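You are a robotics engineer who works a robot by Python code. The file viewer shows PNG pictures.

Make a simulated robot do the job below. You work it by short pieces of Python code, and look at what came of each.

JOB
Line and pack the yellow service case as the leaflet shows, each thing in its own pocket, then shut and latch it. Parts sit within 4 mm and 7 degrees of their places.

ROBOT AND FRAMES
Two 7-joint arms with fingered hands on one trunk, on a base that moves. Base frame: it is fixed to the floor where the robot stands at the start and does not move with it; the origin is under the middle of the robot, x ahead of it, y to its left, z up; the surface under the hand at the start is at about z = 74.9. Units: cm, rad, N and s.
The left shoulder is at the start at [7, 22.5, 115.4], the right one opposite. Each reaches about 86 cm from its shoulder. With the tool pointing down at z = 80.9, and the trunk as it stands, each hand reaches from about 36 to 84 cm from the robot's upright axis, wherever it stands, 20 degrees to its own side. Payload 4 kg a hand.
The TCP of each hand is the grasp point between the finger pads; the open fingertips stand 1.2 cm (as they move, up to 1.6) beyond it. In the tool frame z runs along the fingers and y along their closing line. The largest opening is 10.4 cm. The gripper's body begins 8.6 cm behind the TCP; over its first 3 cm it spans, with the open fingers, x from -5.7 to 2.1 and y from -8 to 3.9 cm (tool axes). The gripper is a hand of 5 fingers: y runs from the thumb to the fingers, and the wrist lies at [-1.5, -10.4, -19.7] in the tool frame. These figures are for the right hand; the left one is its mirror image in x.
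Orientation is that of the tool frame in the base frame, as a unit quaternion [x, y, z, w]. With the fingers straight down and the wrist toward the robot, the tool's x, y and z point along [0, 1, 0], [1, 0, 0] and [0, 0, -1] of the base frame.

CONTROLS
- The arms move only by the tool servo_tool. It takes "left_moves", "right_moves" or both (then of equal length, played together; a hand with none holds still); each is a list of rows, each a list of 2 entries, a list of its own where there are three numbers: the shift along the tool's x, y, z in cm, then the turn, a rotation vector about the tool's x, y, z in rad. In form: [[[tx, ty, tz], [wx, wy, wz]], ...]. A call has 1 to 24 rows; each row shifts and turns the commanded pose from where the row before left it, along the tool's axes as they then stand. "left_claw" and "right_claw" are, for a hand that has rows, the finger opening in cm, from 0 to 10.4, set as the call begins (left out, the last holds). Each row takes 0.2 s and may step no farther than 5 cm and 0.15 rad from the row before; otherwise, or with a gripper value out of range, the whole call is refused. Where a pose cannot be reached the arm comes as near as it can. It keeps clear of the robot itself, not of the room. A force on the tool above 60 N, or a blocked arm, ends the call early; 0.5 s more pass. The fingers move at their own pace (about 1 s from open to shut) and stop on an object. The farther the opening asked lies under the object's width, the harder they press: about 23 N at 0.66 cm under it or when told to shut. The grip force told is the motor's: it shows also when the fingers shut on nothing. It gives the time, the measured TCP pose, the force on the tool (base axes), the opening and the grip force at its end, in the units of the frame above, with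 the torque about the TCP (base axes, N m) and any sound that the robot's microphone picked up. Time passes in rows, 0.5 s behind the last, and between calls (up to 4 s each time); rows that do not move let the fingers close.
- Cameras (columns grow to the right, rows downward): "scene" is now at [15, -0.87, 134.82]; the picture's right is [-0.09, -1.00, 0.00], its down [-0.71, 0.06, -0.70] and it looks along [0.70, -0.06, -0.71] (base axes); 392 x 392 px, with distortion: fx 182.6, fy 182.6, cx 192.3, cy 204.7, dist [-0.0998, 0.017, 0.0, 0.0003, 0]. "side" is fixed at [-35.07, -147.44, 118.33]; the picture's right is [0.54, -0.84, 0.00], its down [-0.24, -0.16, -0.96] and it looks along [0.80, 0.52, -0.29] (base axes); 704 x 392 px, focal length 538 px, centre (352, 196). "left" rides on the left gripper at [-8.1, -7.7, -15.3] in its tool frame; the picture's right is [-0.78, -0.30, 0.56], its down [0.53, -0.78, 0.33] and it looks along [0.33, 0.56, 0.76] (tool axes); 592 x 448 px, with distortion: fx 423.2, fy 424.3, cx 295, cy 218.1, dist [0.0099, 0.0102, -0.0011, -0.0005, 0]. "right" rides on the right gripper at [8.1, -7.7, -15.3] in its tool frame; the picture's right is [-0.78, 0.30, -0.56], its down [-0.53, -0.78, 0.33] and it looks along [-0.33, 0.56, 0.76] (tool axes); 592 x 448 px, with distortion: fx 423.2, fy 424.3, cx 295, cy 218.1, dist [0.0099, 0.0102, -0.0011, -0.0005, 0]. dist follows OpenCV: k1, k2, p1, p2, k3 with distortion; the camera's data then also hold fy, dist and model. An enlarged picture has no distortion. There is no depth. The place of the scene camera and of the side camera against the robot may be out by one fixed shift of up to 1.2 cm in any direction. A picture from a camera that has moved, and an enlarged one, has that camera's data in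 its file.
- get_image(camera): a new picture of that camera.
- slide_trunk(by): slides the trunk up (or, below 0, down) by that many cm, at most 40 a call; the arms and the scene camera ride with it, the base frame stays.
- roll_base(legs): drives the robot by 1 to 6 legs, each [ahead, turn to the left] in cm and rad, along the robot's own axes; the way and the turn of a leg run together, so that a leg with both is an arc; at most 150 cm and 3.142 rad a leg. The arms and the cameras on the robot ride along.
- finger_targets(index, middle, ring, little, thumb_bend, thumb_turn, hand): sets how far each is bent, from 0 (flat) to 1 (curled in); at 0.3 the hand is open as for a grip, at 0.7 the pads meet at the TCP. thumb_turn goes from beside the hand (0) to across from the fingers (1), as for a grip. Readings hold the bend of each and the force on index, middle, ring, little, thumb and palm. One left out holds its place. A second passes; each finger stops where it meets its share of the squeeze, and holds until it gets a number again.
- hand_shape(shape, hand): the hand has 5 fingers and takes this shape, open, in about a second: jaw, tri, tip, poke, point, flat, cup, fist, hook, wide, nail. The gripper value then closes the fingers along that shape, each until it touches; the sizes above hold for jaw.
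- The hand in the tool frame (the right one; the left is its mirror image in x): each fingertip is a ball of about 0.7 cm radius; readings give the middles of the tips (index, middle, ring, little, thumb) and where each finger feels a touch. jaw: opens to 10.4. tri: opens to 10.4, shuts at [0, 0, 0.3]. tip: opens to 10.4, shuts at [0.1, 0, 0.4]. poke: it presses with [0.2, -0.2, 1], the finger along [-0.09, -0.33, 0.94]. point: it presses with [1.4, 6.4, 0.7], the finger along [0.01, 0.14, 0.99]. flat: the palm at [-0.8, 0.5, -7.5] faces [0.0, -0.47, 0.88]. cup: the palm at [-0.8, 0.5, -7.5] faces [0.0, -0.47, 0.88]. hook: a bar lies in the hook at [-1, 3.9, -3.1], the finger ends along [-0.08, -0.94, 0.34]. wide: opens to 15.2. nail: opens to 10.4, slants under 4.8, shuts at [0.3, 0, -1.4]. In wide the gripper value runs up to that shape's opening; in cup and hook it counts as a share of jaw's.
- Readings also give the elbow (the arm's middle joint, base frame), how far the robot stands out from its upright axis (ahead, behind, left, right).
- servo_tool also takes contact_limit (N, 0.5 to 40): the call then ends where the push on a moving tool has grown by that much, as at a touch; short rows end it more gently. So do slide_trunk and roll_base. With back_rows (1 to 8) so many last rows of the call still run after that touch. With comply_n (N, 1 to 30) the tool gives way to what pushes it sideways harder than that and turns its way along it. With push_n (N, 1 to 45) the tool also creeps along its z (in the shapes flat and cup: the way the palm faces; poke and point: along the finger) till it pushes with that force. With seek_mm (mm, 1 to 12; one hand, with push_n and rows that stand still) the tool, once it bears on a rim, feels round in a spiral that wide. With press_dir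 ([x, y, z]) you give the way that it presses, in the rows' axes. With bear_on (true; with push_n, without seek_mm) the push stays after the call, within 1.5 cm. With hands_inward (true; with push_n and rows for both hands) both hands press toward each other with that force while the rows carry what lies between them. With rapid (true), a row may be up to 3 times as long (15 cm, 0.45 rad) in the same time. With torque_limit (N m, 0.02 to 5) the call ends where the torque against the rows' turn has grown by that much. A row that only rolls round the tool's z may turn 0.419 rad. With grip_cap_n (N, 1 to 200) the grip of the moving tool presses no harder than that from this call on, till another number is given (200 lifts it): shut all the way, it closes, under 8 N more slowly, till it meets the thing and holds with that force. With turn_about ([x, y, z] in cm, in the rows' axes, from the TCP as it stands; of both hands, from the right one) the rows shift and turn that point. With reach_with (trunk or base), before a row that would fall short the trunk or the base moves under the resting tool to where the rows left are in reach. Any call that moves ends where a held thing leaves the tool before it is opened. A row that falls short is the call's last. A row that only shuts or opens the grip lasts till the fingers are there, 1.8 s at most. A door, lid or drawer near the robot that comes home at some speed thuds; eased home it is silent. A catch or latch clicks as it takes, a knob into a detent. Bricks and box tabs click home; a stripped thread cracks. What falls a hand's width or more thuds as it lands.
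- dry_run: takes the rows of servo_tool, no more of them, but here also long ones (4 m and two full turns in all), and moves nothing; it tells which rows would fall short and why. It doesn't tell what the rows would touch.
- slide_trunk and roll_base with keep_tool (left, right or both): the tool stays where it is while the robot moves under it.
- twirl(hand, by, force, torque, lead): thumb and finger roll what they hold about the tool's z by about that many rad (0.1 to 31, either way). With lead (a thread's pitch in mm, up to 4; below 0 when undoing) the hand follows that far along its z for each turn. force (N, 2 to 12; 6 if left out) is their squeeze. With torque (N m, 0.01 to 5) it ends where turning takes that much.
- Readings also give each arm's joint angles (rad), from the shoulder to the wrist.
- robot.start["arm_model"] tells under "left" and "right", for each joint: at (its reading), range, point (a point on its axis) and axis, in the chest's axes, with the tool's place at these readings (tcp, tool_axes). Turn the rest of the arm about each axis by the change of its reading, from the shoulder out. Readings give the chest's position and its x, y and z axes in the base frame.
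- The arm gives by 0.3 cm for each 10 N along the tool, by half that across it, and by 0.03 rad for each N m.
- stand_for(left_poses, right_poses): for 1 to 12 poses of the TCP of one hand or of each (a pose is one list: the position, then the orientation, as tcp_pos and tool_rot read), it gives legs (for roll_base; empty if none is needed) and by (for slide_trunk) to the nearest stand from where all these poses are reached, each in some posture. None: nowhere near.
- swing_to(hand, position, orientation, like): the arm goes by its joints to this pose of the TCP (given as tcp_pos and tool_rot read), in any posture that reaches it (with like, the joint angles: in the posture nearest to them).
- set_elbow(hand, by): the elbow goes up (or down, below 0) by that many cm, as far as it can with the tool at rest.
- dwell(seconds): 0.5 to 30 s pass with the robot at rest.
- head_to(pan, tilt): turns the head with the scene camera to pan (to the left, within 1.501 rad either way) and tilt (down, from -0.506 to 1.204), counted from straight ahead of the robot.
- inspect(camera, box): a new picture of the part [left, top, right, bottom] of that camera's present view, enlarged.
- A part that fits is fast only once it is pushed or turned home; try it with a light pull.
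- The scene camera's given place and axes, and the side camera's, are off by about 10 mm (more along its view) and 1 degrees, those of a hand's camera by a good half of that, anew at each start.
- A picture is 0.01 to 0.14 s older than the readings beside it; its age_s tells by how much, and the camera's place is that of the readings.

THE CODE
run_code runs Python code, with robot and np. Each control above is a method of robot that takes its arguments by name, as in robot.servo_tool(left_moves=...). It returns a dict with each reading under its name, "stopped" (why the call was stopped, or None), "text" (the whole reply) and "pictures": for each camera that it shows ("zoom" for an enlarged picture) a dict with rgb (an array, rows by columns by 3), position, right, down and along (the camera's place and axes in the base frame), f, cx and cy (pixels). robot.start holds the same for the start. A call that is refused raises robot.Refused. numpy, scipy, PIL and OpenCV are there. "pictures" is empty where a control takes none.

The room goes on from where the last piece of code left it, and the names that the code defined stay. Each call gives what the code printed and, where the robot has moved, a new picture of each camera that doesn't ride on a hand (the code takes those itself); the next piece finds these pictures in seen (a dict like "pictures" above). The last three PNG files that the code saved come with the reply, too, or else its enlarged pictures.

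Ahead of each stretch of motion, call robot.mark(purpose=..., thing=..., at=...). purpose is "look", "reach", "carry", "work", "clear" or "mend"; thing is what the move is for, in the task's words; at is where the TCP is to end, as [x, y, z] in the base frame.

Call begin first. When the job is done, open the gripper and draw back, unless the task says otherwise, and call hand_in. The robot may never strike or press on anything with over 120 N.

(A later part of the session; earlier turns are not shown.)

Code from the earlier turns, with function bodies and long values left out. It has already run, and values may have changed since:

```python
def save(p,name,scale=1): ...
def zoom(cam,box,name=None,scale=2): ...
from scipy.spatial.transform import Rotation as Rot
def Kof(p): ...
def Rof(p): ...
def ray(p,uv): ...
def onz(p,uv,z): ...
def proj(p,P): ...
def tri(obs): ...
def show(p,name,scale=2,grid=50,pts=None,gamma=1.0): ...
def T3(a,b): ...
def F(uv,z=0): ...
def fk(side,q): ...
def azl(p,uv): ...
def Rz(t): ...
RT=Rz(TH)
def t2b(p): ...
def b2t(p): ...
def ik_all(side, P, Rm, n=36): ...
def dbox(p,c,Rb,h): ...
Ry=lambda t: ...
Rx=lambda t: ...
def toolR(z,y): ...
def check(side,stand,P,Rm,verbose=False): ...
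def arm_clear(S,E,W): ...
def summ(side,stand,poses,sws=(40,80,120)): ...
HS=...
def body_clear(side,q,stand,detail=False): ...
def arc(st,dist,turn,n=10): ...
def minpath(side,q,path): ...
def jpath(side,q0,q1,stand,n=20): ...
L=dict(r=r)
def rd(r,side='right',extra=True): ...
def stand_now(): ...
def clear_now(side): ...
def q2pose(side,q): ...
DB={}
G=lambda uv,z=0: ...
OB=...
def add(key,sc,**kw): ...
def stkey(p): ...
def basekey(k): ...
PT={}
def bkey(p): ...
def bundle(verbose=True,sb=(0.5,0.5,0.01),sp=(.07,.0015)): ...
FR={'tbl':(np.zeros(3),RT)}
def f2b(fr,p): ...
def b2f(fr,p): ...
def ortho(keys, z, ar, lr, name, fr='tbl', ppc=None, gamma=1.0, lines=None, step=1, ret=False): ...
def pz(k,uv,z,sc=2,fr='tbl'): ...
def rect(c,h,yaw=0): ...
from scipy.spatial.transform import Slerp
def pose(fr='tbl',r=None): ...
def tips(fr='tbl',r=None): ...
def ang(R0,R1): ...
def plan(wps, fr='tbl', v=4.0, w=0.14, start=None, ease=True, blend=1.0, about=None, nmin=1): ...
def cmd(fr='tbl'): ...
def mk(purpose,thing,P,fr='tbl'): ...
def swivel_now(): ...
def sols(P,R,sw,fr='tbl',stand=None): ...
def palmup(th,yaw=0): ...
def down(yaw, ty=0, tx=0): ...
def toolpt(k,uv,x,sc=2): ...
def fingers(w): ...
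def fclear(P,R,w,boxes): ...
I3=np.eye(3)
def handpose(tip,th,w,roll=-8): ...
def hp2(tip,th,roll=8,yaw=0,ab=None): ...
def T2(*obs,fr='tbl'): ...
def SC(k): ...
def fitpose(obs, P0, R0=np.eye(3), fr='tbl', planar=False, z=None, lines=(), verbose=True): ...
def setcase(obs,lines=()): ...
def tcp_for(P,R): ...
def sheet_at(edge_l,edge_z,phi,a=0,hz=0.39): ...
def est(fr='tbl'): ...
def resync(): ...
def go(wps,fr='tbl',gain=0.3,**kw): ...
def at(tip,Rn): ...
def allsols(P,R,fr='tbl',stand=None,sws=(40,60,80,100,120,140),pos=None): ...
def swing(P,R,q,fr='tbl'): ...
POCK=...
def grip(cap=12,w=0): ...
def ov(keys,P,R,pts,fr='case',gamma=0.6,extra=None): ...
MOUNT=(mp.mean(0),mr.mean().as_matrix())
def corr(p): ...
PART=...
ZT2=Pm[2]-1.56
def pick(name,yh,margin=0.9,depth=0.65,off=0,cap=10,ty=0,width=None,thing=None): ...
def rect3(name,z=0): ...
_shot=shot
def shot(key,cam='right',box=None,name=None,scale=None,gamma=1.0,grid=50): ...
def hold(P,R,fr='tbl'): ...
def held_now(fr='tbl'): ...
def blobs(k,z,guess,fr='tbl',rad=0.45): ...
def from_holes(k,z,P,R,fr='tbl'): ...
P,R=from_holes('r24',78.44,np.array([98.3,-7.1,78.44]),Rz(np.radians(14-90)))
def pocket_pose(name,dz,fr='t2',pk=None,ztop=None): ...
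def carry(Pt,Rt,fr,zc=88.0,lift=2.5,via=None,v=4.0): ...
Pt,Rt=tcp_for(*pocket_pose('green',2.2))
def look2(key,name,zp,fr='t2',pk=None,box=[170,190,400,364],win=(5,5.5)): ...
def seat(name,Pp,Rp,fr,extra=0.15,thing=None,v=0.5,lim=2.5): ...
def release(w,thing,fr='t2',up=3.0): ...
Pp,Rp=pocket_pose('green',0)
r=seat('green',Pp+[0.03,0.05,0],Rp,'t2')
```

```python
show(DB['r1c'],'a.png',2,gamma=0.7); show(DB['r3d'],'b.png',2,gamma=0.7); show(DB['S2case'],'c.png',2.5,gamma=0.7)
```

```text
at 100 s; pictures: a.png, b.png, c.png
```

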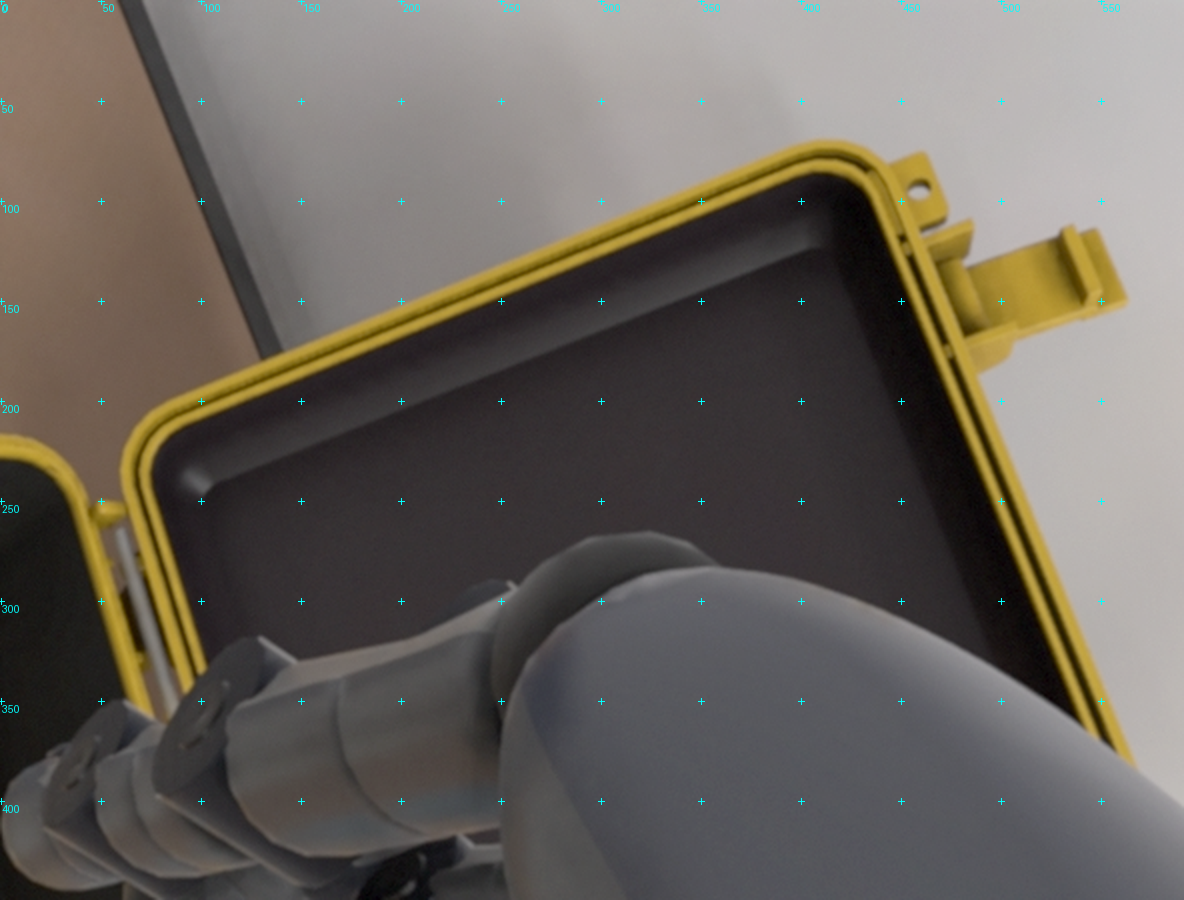

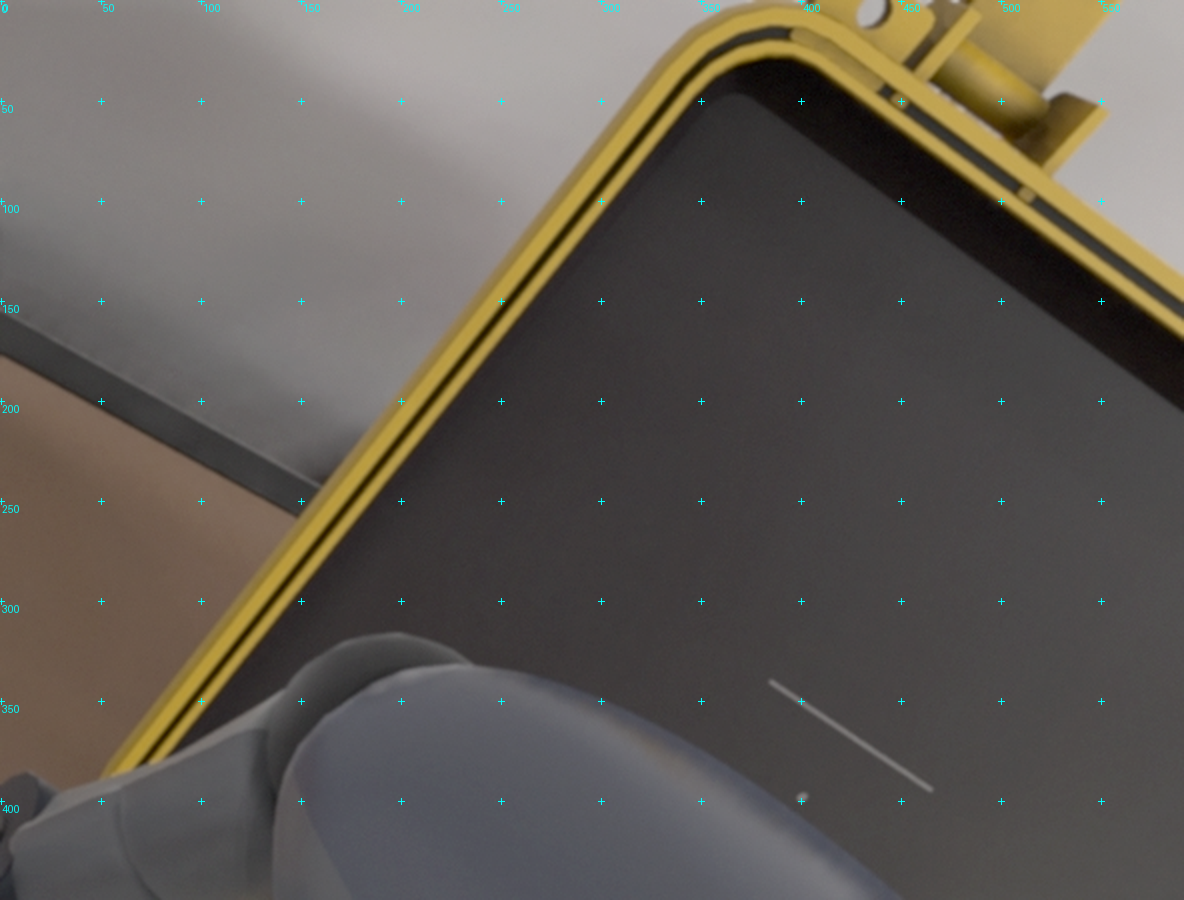

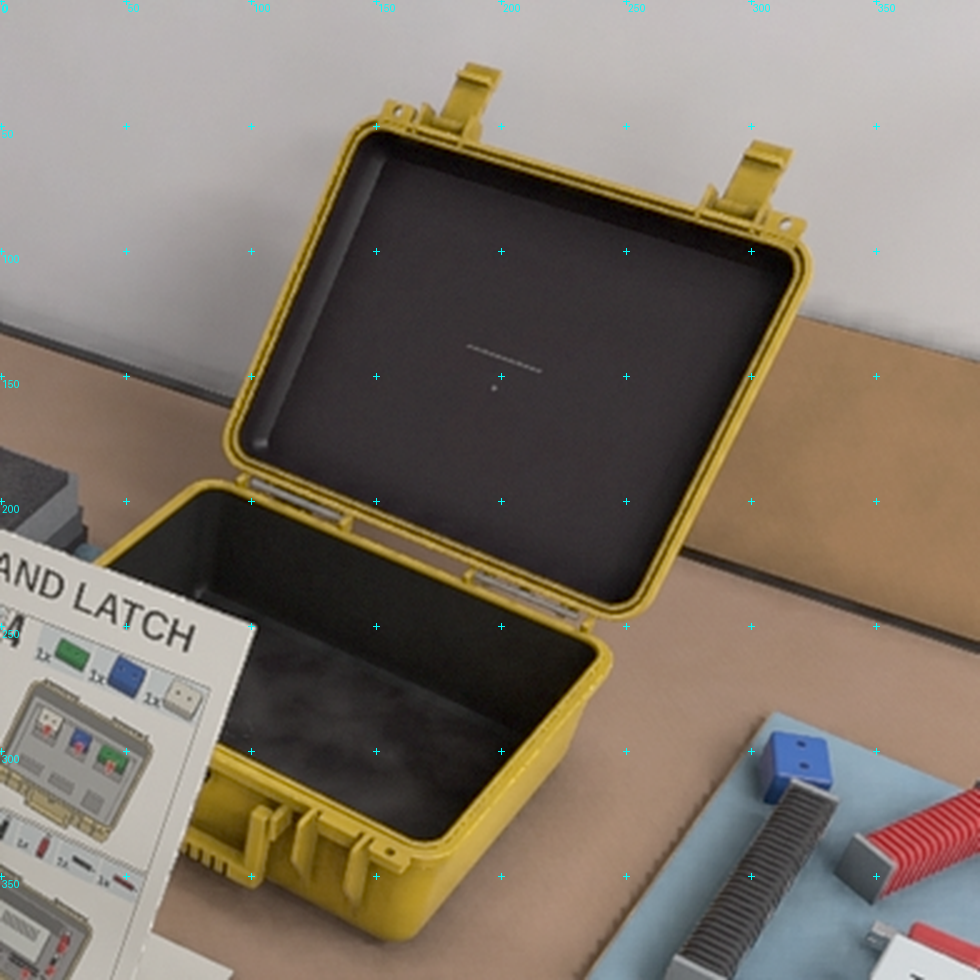

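```python
shot('g1',name='a.png',gamma=0.7)
shot('g2','scene',box=[175,165,270,260],name='b.png',gamma=0.7)
shot('g3','scene',name='c.png')
print(est('t2'),held_now('t2'),tips('t2')); print(L['r']['right_finger forces'],L['r']['right_contact_force'])
print(HS, list(DB.keys()))
```

```text
(array([ 4.57, -7.25, 78.84]), array([[ 0.01,  1.  ,  0.  ],
       [ 1.  , -0.01, -0.01],
       [-0.01,  0.  , -1.  ]])) (array([ 4.76, -7.24, 79.14]), array([[ 1.  ,  0.  , -0.  ],
       [-0.  ,  1.  ,  0.01],
       [ 0.  , -0.01,  1.  ]])) [[  6.52  -7.24  78.44]
 [  4.33  -8.17  84.73]
 [  4.11  -9.77  85.41]
 [  3.99 -10.9   85.81]
 [  2.59  -7.38  78.53]]
[8.6, 0.0, 0.1, 0.0, 8.8, 0.0] [-0.4, 0.0, 1.2]
[[  0.6   5.9   0.3   1. ]
 [ -4.3   5.7  -1.9   1. ]
 [ -2.    6.    0.2   1. ]
 [  0.   -6.    0.2   1. ]
 [  0.   -6.   -4.    1.3]
 [ -1.8  -2.  -10.    5. ]
 [ -1.8   3.5  -6.    3.6]
 [  8.1  -7.7 -15.3   3. ]
 [ -1.5  -6.5 -14.5   4.2]] ['r0', 'r0a', 'r0b', 'r0c', 'r0d', 'd0a', 'd0b', 'r1', 's3', 'r1a', 'r1b', 'r1c', 'r1d', 'r1e', 's3a', 's3b', 's3c', 'r2', 's4', 'r2a', 'r2b', 's4a', 's4b', 's4c', 'r2c', 'zs', 'zm', 'S2mat', 'S2stack', 'S2case', 'S2leaf', 'zd', 'zdm', 'zd2', 'zd3', 'r3', 'r3a', 'r3b', 'd3', 'r3c', 'r3d', 's5h', 'r4', 's6', 'r4a', 'r4b', 'r5', 'r6', 'r7', 's7', 'r7a', 'r8', 'd8', 'r8a', 's8', 'r9a', 'd9', 's9', 'r10', 'd10', 's10', 's11', 'r11', 'r12', 'd12', 's12', 'r13', 'd13', 's13', 'r14', 'd14', 's14', 'r15', 's15', 'r15a', 'r15b', 'r15c', 's16', 'r17', 'r17a', 'r17b', 'd17', 'r18', 'r19', 'd19', 's19', 'r20', 'd20', 's20', 'r21', 's21', 'r22', 'r23', 'r24', 'r25', 'r25f', 'r26', 'g1', 'g2', 'g3']
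at 100 s; pictures: a.png, b.png, c.png
```

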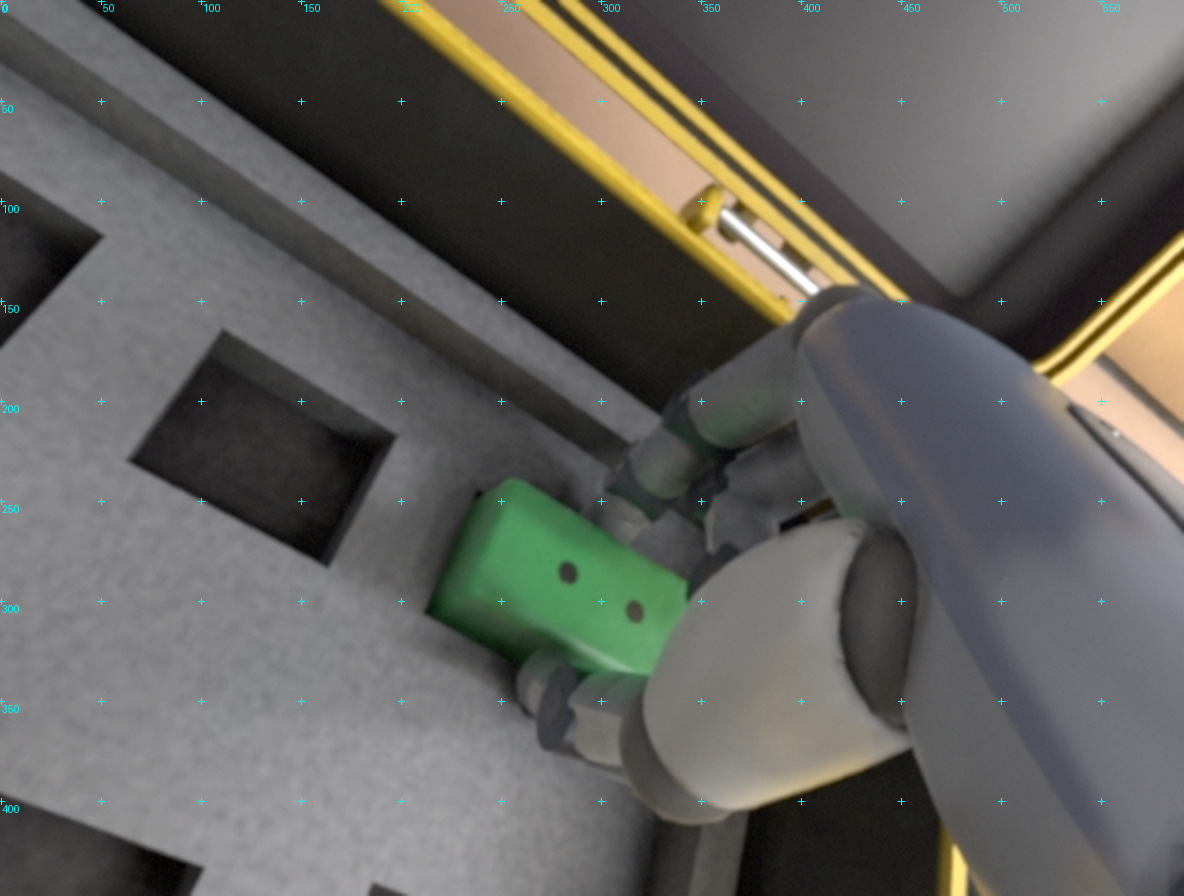

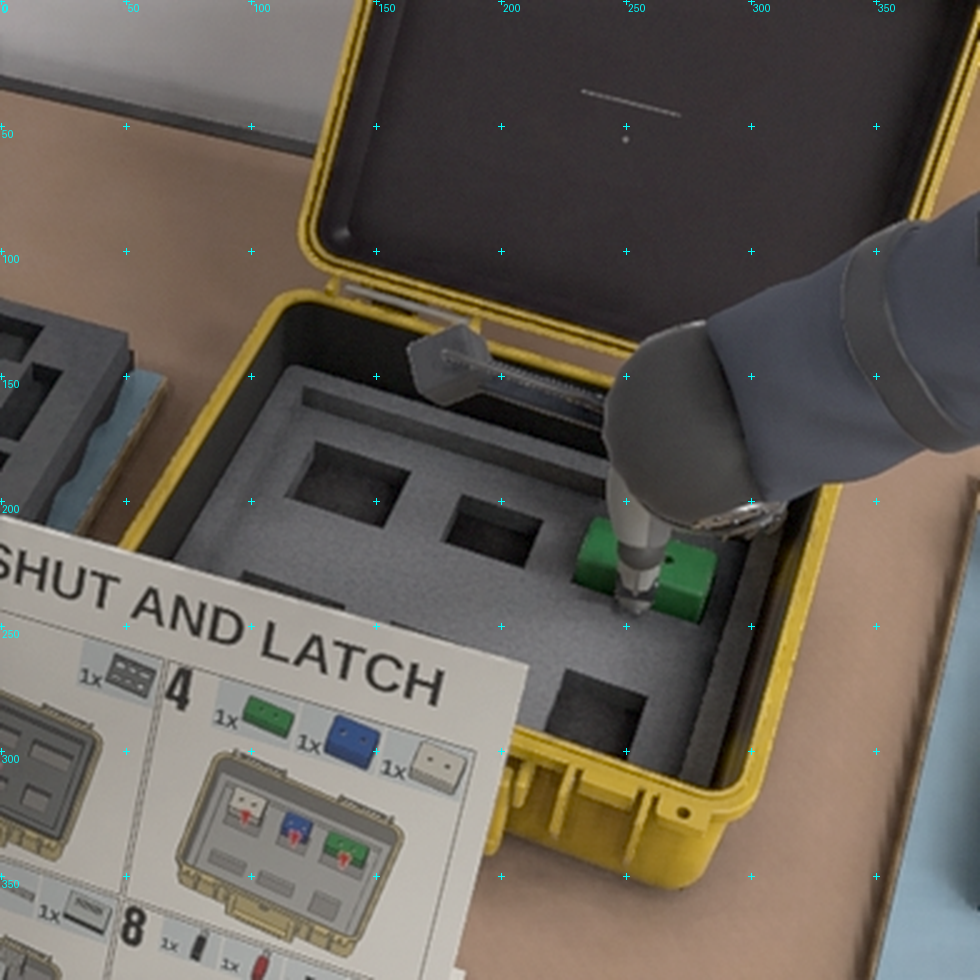

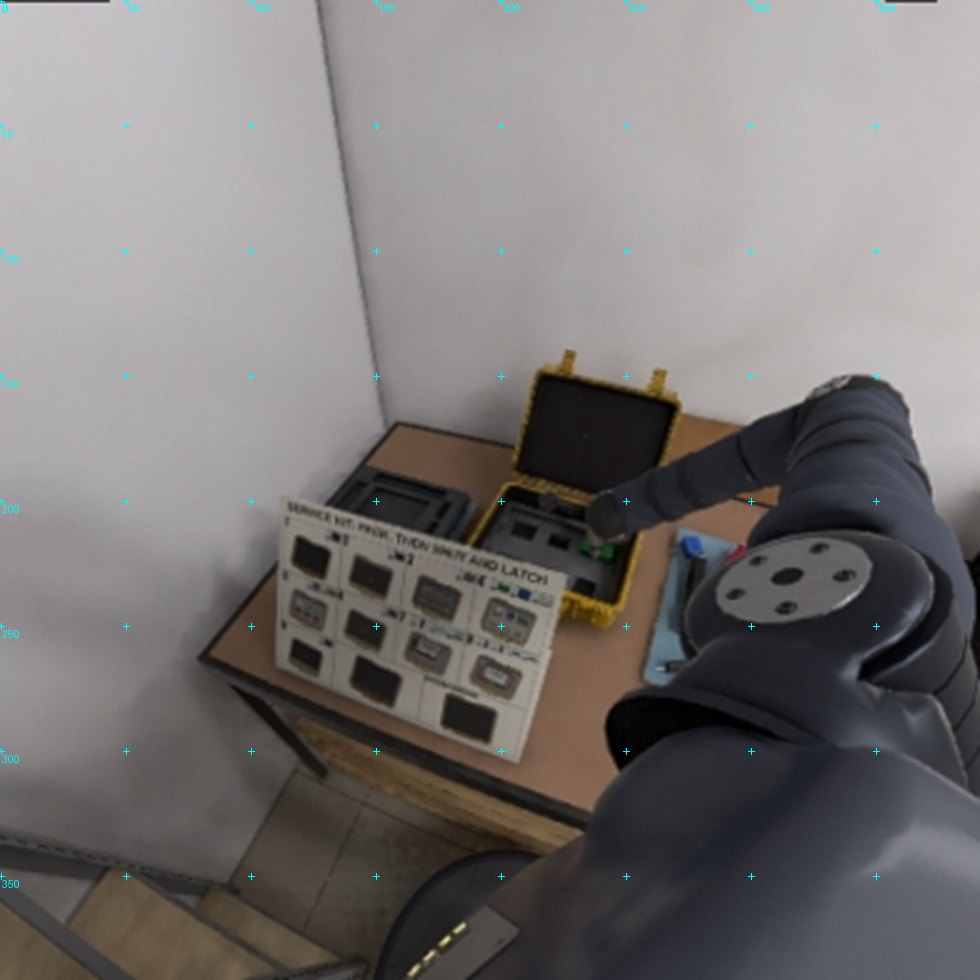

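```python
shot('lidS','scene',box=[195,130,285,220],name='a.png',gamma=0.7)
shot('lidD','side',box=[130,60,260,175],name='b.png',gamma=0.8)
shot('lidD0','side',name='c.png')
print(DB['lidD']['rgb'].shape)
```

```text
(392, 704, 3)
at 100 s; pictures: a.png, b.png, c.png
```

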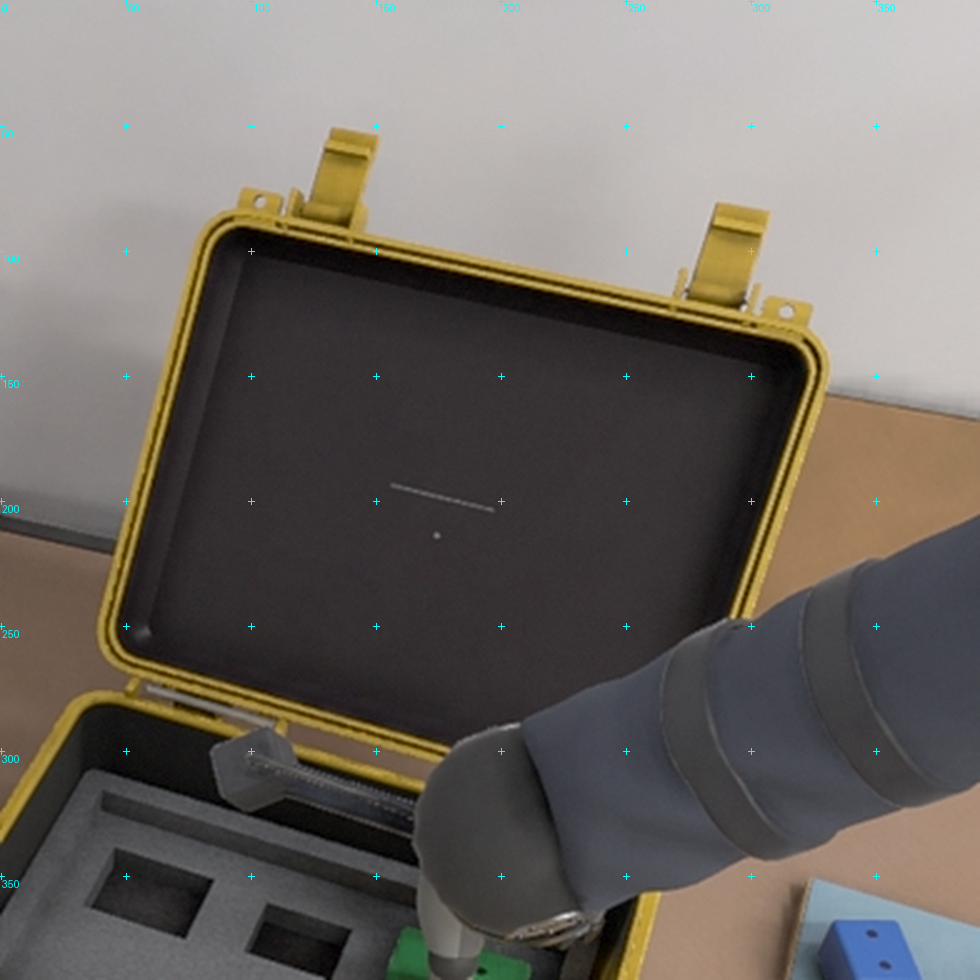

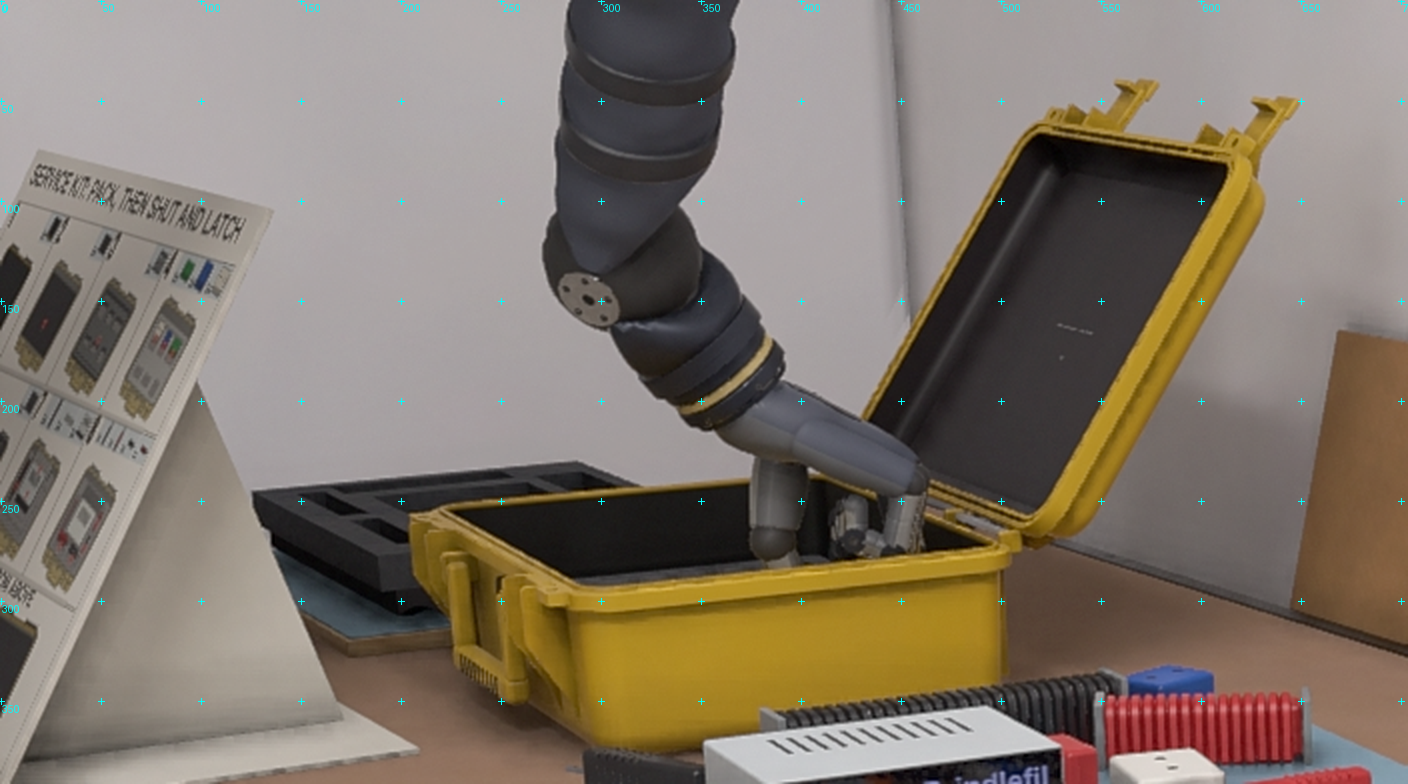

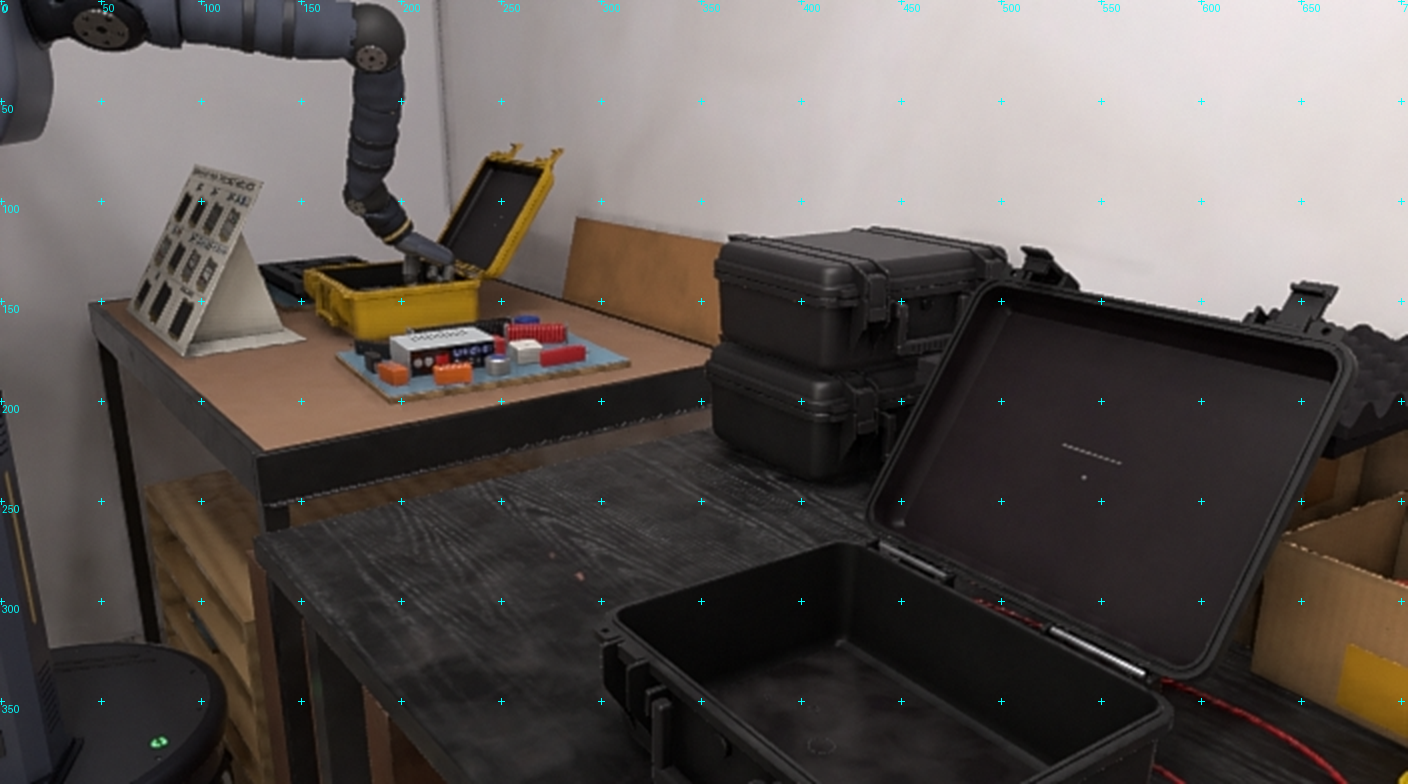

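```python
def onl(k,uv,l,fr='case'):
    q=corr(DB[k]); s=SC(k); A=b2f(fr,onz(q,(uv[0]/s-.5,uv[1]/s-.5),80)); O=b2f(fr,q['position']); t=(l-O[1])/(A[1]-O[1]); return O+t*(A-O)
print('holes scene',onl('lidS',(259,202),11.82),onl('lidS',(787,311),-11.82))
print('holes old',T2(('r1c',(919,190)),('S2case',(786,223)),('zs',(762,199)),fr='case0'),T2(('S2case',(398,110)),('zs',(399,154)),fr='case0'))
for a,b in [((332,128),(1140,80)),((378,136),(1158,84)),((716,203),(1278,97)),((769,210),(1298,101))]:
    print(T2(('lidS',a),('lidD',b),fr='case'))
print('dot',T2(('lidS',(437,536)),('lidD',(1061,357)),fr='case'))
print('side pts',[onl('lidD',uv,-14.2) for uv in [(1232,178),(1050,520),(1262,205),(1088,525),(1010,545),(570,595)]])
```

```text
holes scene [ 24.84  11.82 102.65] [ 26.81 -11.82 101.67]
holes old (array([-66.34, -32.31, 139.05]), [3.65, 3.68, 6.47]) (array([ 25.09,  11.86, 102.7 ]), [0.07, 0.07])
(array([ 29.33,   9.97, 104.62]), [0.02, 0.02])
(array([ 29.47,   7.8 , 104.54]), [0.07, 0.07])
(array([ 29.38,  -7.58, 104.6 ]), [0.01, 0.01])
(array([ 29.5 ,  -9.79, 104.59]), [0.1, 0.1])
dot (array([19.59, -0.06, 90.8 ]), [0.01, 0.01])
side pts [array([ 23.46, -14.2 , 101.13]), array([ 12.74, -14.2 ,  84.69]), array([ 25.07, -14.2 ,  99.71]), array([ 14.76, -14.2 ,  84.24]), array([ 10.55, -14.2 ,  83.63]), array([-11.3, -14.2,  83.4])]
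at 100 s; pictures: none, as the robot has not moved
```

```python
o,Rc=FR['case']; Pc=b2t(o); Rc_=RT.T@Rc
OB['latchR']=(Pc+Rc_@[27.5,-8.8,103.2],Rc_@Ry(np.radians(50)),np.array([1.2,1.6,2.6]))
OB['latchL']=(Pc+Rc_@[27.5,8.8,103.2],Rc_@Ry(np.radians(50)),np.array([1.2,1.6,2.6]))
def hclear(P,R,fr='tbl',H=None,keys=('lid','leaf','latchR','latchL')):
    H=HS if H is None else H
    X=b2t(f2b(fr,np.array(P)+H[:,:3]@R.T)); return {k:np.round(dbox(X,*OB[k])-H[:,3],1) for k in keys}
def hmin(P,R,fr='tbl'): return {k:(float(v.min()),int(v.argmin())) for k,v in hclear(P,R,fr).items()}
for ty in [0,10,15,20]:
    R=down(-70.5,ty); print(ty,R[:,2],[hmin([97.87,8.63,z],R) for z in (78,82,86)], 'cam',np.array([97.87,8.63,78])+R@[8.1,-7.7,-15.3])
for ty in [0,15]:
    R=down(0,ty); print('case',ty,hmin([4.57,0,78.3],R,'t2'))
R=down(109.5,0); print(hmin([97.87,8.63,78],R)); allsols(np.array([97.87,8.63,78]),down(-70.5,15)); allsols(np.array([97.87,8.63,78]),R)
```

```text
Traceback (most recent call last):
  File "code82", line 9, in <module>
    R=down(-70.5,ty); print(ty,R[:,2],[hmin([97.87,8.63,z],R) for z in (78,82,86)], 'cam',np.array([97.87,8.63,78])+R@[8.1,-7.7,-15.3])
                                       ~~~~^^^^^^^^^^^^^^^^^^
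  File "code82", line 7, in hmin
    def hmin(P,R,fr='tbl'): return {k:(float(v.min()),int(v.argmin())) for k,v in hclear(P,R,fr).items()}
                                                                                  ~~~~~~^^^^^^^^
  File "code82", line 6, in hclear
    X=b2t(f2b(fr,np.array(P)+H[:,:3]@R.T)); return {k:np.round(dbox(X,*OB[k])-H[:,3],1) for k in keys}
  File "code12", line 6, in b2t
    def b2t(p): return RT.T@np.array(p,float)
                       ~~~~^~~~~~~~~~~~~~~~~~
ValueError: matmul: Input operand 1 has a mismatch in its core dimension 0, with gufunc signature (n?,k),(k,m?)->(n?,m?) (size 9 is different from 3)
at 100 s; pictures: none, as the robot has not moved
```

```python
def hclear(P,R,fr='tbl',H=None,keys=('lid','leaf','latchR','latchL')):
    H=HS if H is None else H
    X=b2f('tbl',f2b(fr,np.array(P)+H[:,:3]@R.T)); return {k:np.round(dbox(X,*OB[k])-H[:,3],1) for k in keys}
for ty in [0,10,15,20]:
    R=down(-70.5,ty); print(ty,R[:,2],[hmin([97.87,8.63,z],R) for z in (78,82,86)], 'cam',np.array([97.87,8.63,78])+R@[8.1,-7.7,-15.3])
for ty in [0,15]:
    R=down(0,ty); print('case',ty,hmin([4.57,0,78.3],R,'t2'))
R=down(109.5,0); print(hmin([97.87,8.63,78],R)); allsols(np.array([97.87,8.63,78]),down(-70.5,15)); allsols(np.array([97.87,8.63,78]),R)
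```

```text
0 [ 0.  0. -1.] [{'lid': (-3.2, 7), 'leaf': (30.1, 8), 'latchR': (8.3, 7), 'latchL': (20.8, 7)}, {'lid': (-1.1, 7), 'leaf': (29.3, 8), 'latchR': (5.9, 7), 'latchL': (19.8, 7)}, {'lid': (1.1, 7), 'leaf': (29.0, 8), 'latchR': (4.3, 7), 'latchL': (19.2, 7)}] cam [102.94  18.59  93.3 ]
10 [ 0.16  0.06 -0.98] [{'lid': (-0.5, 7), 'leaf': (28.5, 8), 'latchR': (9.7, 7), 'latchL': (22.3, 7)}, {'lid': (1.7, 7), 'leaf': (27.7, 8), 'latchR': (7.7, 7), 'latchL': (21.4, 7)}, {'lid': (3.7, 3), 'leaf': (27.3, 8), 'latchR': (7.0, 7), 'latchL': (21.1, 7)}] cam [100.31  17.66  94.47]
15 [ 0.24  0.09 -0.97] [{'lid': (1.0, 7), 'leaf': (27.9, 8), 'latchR': (10.7, 7), 'latchL': (23.2, 7)}, {'lid': (3.1, 7), 'leaf': (27.0, 8), 'latchR': (9.0, 7), 'latchL': (22.4, 7)}, {'lid': (3.6, 3), 'leaf': (26.5, 8), 'latchR': (8.4, 7), 'latchL': (22.1, 7)}] cam [98.94 17.18 94.88]
20 [ 0.32  0.11 -0.94] [{'lid': (2.4, 7), 'leaf': (27.4, 8), 'latchR': (11.8, 7), 'latchL': (24.2, 7)}, {'lid': (3.8, 3), 'leaf': (26.3, 8), 'latchR': (10.3, 7), 'latchL': (23.4, 7)}, {'lid': (3.6, 3), 'leaf': (25.8, 8), 'latchR': (9.9, 7), 'latchL': (23.2, 7)}] cam [97.54 16.68 95.15]
case 0 {'lid': (-0.2, 6), 'leaf': (16.4, 8), 'latchR': (21.5, 6), 'latchL': (22.4, 6)}
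case 15 {'lid': (-0.3, 6), 'leaf': (15.9, 7), 'latchR': (21.6, 6), 'latchL': (23.3, 6)}
{'lid': (2.6, 6), 'leaf': (37.7, 6), 'latchR': (16.9, 5), 'latchL': (30.8, 6)}
[97.87  8.63 78.  ] d=54.5
     40 10.1 [-0.17  0.59  0.69  1.24 -0.11 -1.35  1.82]
     60 10.1 [-0.31  0.76  0.49  1.24  0.12 -1.35  2.04]
     80 10.1 [-0.42  0.94  0.28  1.24  0.35 -1.3   2.25]
     80 10.1 [-0.42  0.94  0.28  1.24 -2.79  1.3  -0.9 ]
     100 10.1 [-0.49  1.13  0.05  1.24  0.57 -1.21  2.44]
     100 10.1 [-0.49  1.13  0.05  1.24 -2.57  1.21 -0.7 ]
     120 10.1 [-0.41  1.32 -0.32  1.24  0.78 -1.08  2.62]
     120 10.1 [-0.41  1.32 -0.32  1.24 -2.36  1.08 -0.52]
     140 10.1 [ 0.49  1.46 -1.49  1.24  0.98 -0.92  2.78]
     140 10.1 [ 0.49  1.46 -1.49  1.24 -2.17  0.92 -0.37]
[97.87  8.63 78.  ] d=68.6
at 100 s; pictures: none, as the robot has not moved
```

```python
release(3.5,'green block',up=3.0)
def approach(name,yh,ty=0,claw=None,zc=88.5,hover=3.0,off=0,via=None,thing=None,tx=0):
    p=PART[name]; R=down(yh,ty,tx); ax=Rz(np.radians(p['hd']))@[1,0,0]
    Pe=np.array([*p['c'],p['top']+hover])+ax*off-R@[0,0,0.33]; P,R0=est(); sl=Slerp([0,1],Rot.from_matrix([R0,R]))
    mk('reach',thing or name+' block',Pe-[0,0,hover+0.65])
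    m=np.array(via if via is not None else [(2*P[0]+Pe[0])/3-1,(Pe[1]+19)/2])
    w=[([P[0]-1,P[1],zc-1],R0),([*m,zc],sl(0.5).as_matrix()),([Pe[0],Pe[1],max(zc-3,Pe[2]+2)],R),(Pe,R)]
    return w
def pathclear(w,fr='tbl',**kw):
    rows,ps=plan(w,fr,start=est(fr),**kw); c=[hmin(P,R,fr) for P,R in ps]
    return len(rows),{k:min(x[k] for x in c) for k in c[0]}
w=approach('blue',-70.5,17,via=(88,16)); print(pathclear(w,v=[2.5,4,4,2.5],blend=0.8))
if min(v[0] for v in pathclear(w,v=[2.5,4,4,2.5],blend=0.8)[1].values())>0.5:
    go(w,claw=3.9,v=[2.5,4,4,2.5],blend=0.8)
    shot('b1',name='a.png',gamma=0.8); shot('b1s','scene',box=[175,165,270,260],name='b.png',gamma=0.7)
    p=PART['blue']; ortho('b1',p['top'],(p['c'][0]-5,p['c'][0]+5),(p['c'][1]-5,p['c'][1]+5),'c.png',ppc=80,lines=[rect(p['c'],np.array([p['L'],p['W']])/2,p['hd'])])
```

```text
t 102.6 stop None | tcp [93.11 -4.79 81.95] tbl [89.41 26.41 81.95] F [-0.2, 0.2, 0.6] T [-0.02, 0.01, 0.0] w 3.63 gf 0.2
   rows 5 t2 [ 4.58 -7.43 81.95] err [ 0.01 -0.18  0.11] rot err [-0.    0.    0.16]
(14, {'lid': (0.1, 1), 'leaf': (13.4, 8), 'latchR': (9.4, 7), 'latchL': (22.4, 7)})
at 103 s; pictures: scene, side
```

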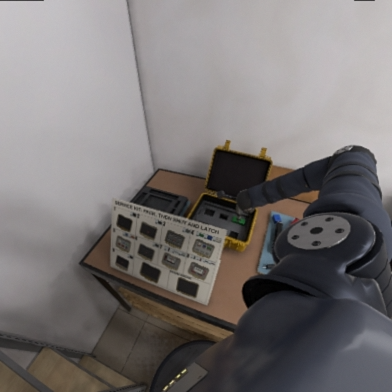

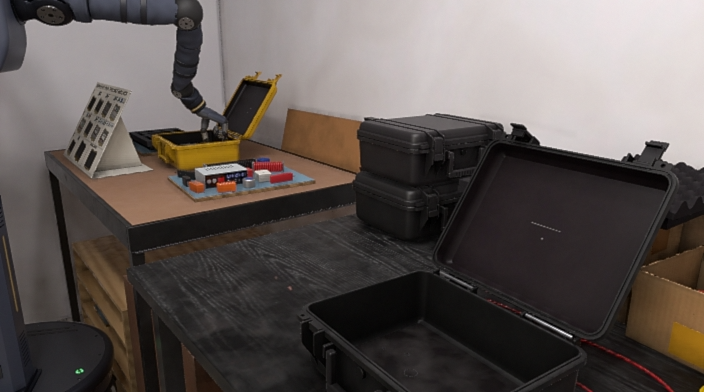

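```python
shot('g4',name='b.png',gamma=0.7)
HJ=HS.copy()
HT=np.array([[0,2.8,0.3,0.8],[0,4.8,-3,1.0],[0,-2.8,0.3,0.8],[0,-4.5,-4,1.3],[-1.8,-2,-10,5],[-1.8,3.0,-6,3.0],[8.1,-7.7,-15.3,2.6],[-1.5,-6.5,-14.5,4.2]])
HS=HT
pc=pathclear(w,v=[2.5,4,4,2.5],blend=0.8); print(pc)
p=POCK['green']; ortho('g4',ZT2+1.27,(p[0]-4,p[0]+4),(p[1]-5,p[1]+5),'a.png','t2',ppc=80,gamma=0.7,lines=[rect(p,np.array([2.8,5.8])/2)])
if min(v[0] for v in pc[1].values())>0.3:
    mk('reach','blue block',[97.87,8.63,77.5])
    go(w,claw=3.9,v=[2.5,4,4,2.5],blend=0.8)
    shot('b1',name='b.png',gamma=0.8)
    p=PART['blue']; ortho('b1',p['top'],(p['c'][0]-5,p['c'][0]+5),(p['c'][1]-5,p['c'][1]+5),'c.png',ppc=80,lines=[rect(p['c'],np.array([p['L'],p['W']])/2,p['hd'])])
```

```text
(14, {'lid': (1.3, 1), 'leaf': (13.4, 7), 'latchR': (9.8, 6), 'latchL': (22.8, 6)})
t 105.9 stop None | tcp [ 94.82 -24.64  81.8 ] tbl [97.62  8.25 81.8 ] F [-0.4, -0.1, -0.3] T [0.01, -0.02, 0.0] w 3.92 gf 0.0
   q [0.784, 1.574, -1.761, 1.386, 0.941, -0.953, 2.831] elb [ 73.31   3.43 125.15] chest [24.44, 10.79, 126.81] ff [0.0, 0.1, 0.0, 0.0, 0.1, 0.1] clear {'lid': (13.2, 4.3), 'table': (21.9, 5.8), 'case': (13.8, 5.9)}
   rows 14 tbl [97.62  8.25 81.8 ] err [-0.16 -0.34  0.06] rot err [ 0.26 -0.05 -0.07]
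at 106 s; pictures: scene, side, a.png, b.png, c.png
```

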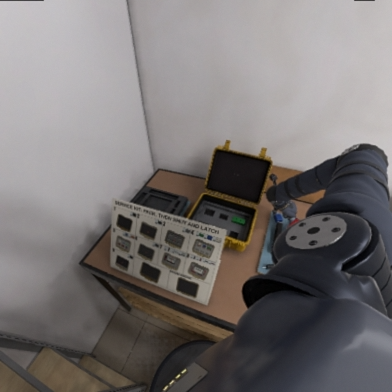

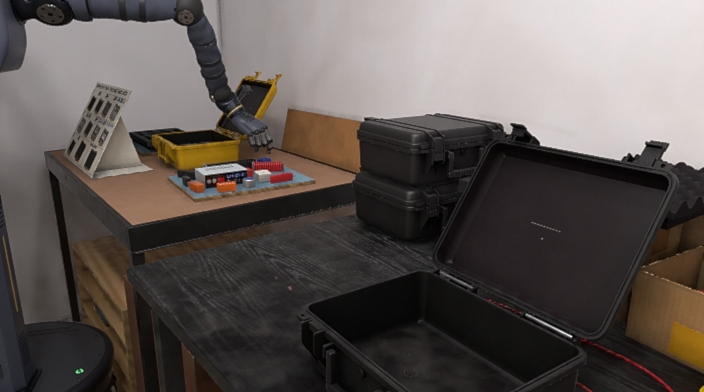

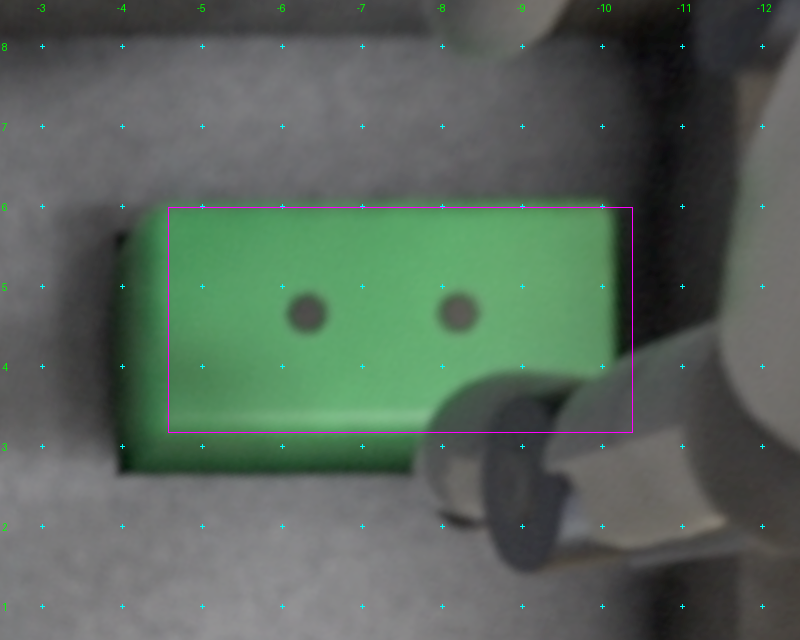

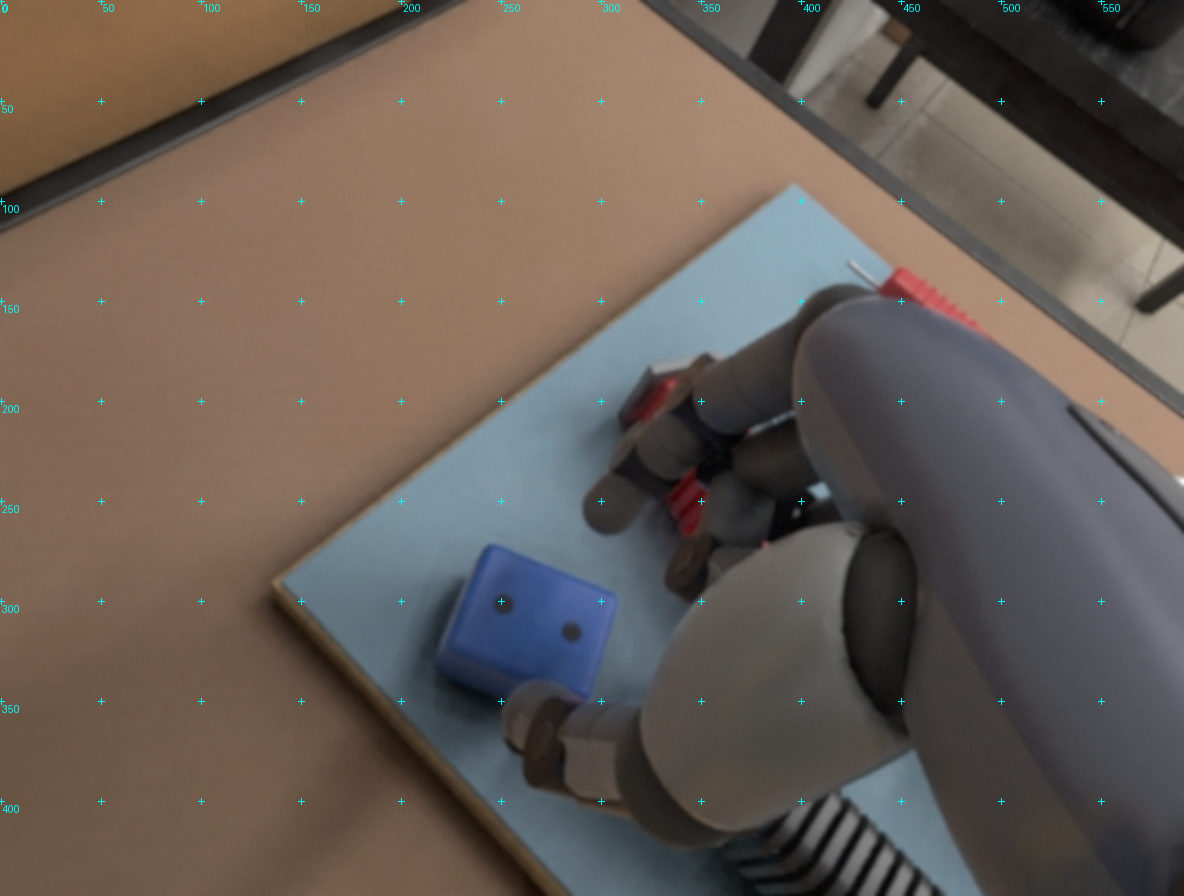

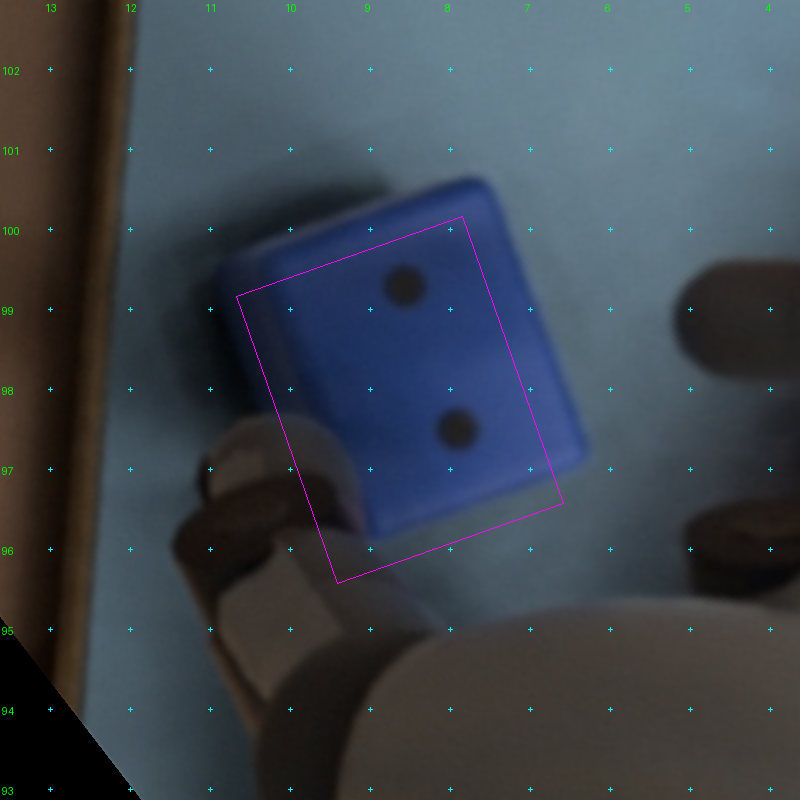

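```python
shot('b1z',box=[190,240,350,361],name='a.png',gamma=0.7)
shot('b1d','side',box=[215,120,305,170],name='b.png')
for z in (78.2,78.42,78.7): print(z,from_holes('b1z',z,np.array([98.4,8.25,z]),Rz(np.radians(19.5-90)))[0])
print(est(),pose()); T=tips(); print(T)
show(DB['b1d'],'b.png',2,pts=proj(corr(DB['b1d']),f2b('tbl',np.vstack([T[[0,4]],[[98.4,8.25,78.42],[97.87,8.63,78.42]]]))))
print([k for k in DB if k.startswith('r2')]); 
for k in ['r1','r2','r23','r24']:
    print(k,b2t(DB[k]['position']))
```

```text
holes [[99.08  8.87 78.2 ]
 [97.9   7.9  78.2 ]] 1.5282112702800823
78.2 [98.49  8.39 78.2 ]
holes [[99.2   8.67 78.42]
 [97.9   7.91 78.42]] 1.5089485041063753
78.42 [98.55  8.29 78.42]
holes [[99.44  8.31 78.7 ]
 [97.9   7.92 78.7 ]] 1.594000137134714
78.7 [98.67  8.12 78.7 ]
(array([97.73,  8.49, 81.75]), array([[ 0.9 ,  0.33,  0.28],
       [ 0.32, -0.94,  0.1 ],
       [ 0.29, -0.  , -0.96]])) (array([97.62,  8.25, 81.8 ]), array([[ 0.9 ,  0.33,  0.28],
       [ 0.32, -0.94,  0.1 ],
       [ 0.29, -0.  , -0.96]]))
[[98.56  5.87 81.43]
 [95.38  7.78 86.14]
 [93.71  7.56 86.36]
 [92.44  7.21 86.69]
 [96.79 10.84 81.55]]
['r2', 'r2a', 'r2b', 'r2c', 'r20', 'r21', 'r22', 'r23', 'r24', 'r25', 'r25f', 'r26']
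r1 [ 52.51  23.82 126.22]
r2 [ 51.57  46.16 126.03]
r23 [104.27   2.1   98.44]
r24 [104.3    2.32  93.41]
at 106 s; pictures: a.png, b.png
```

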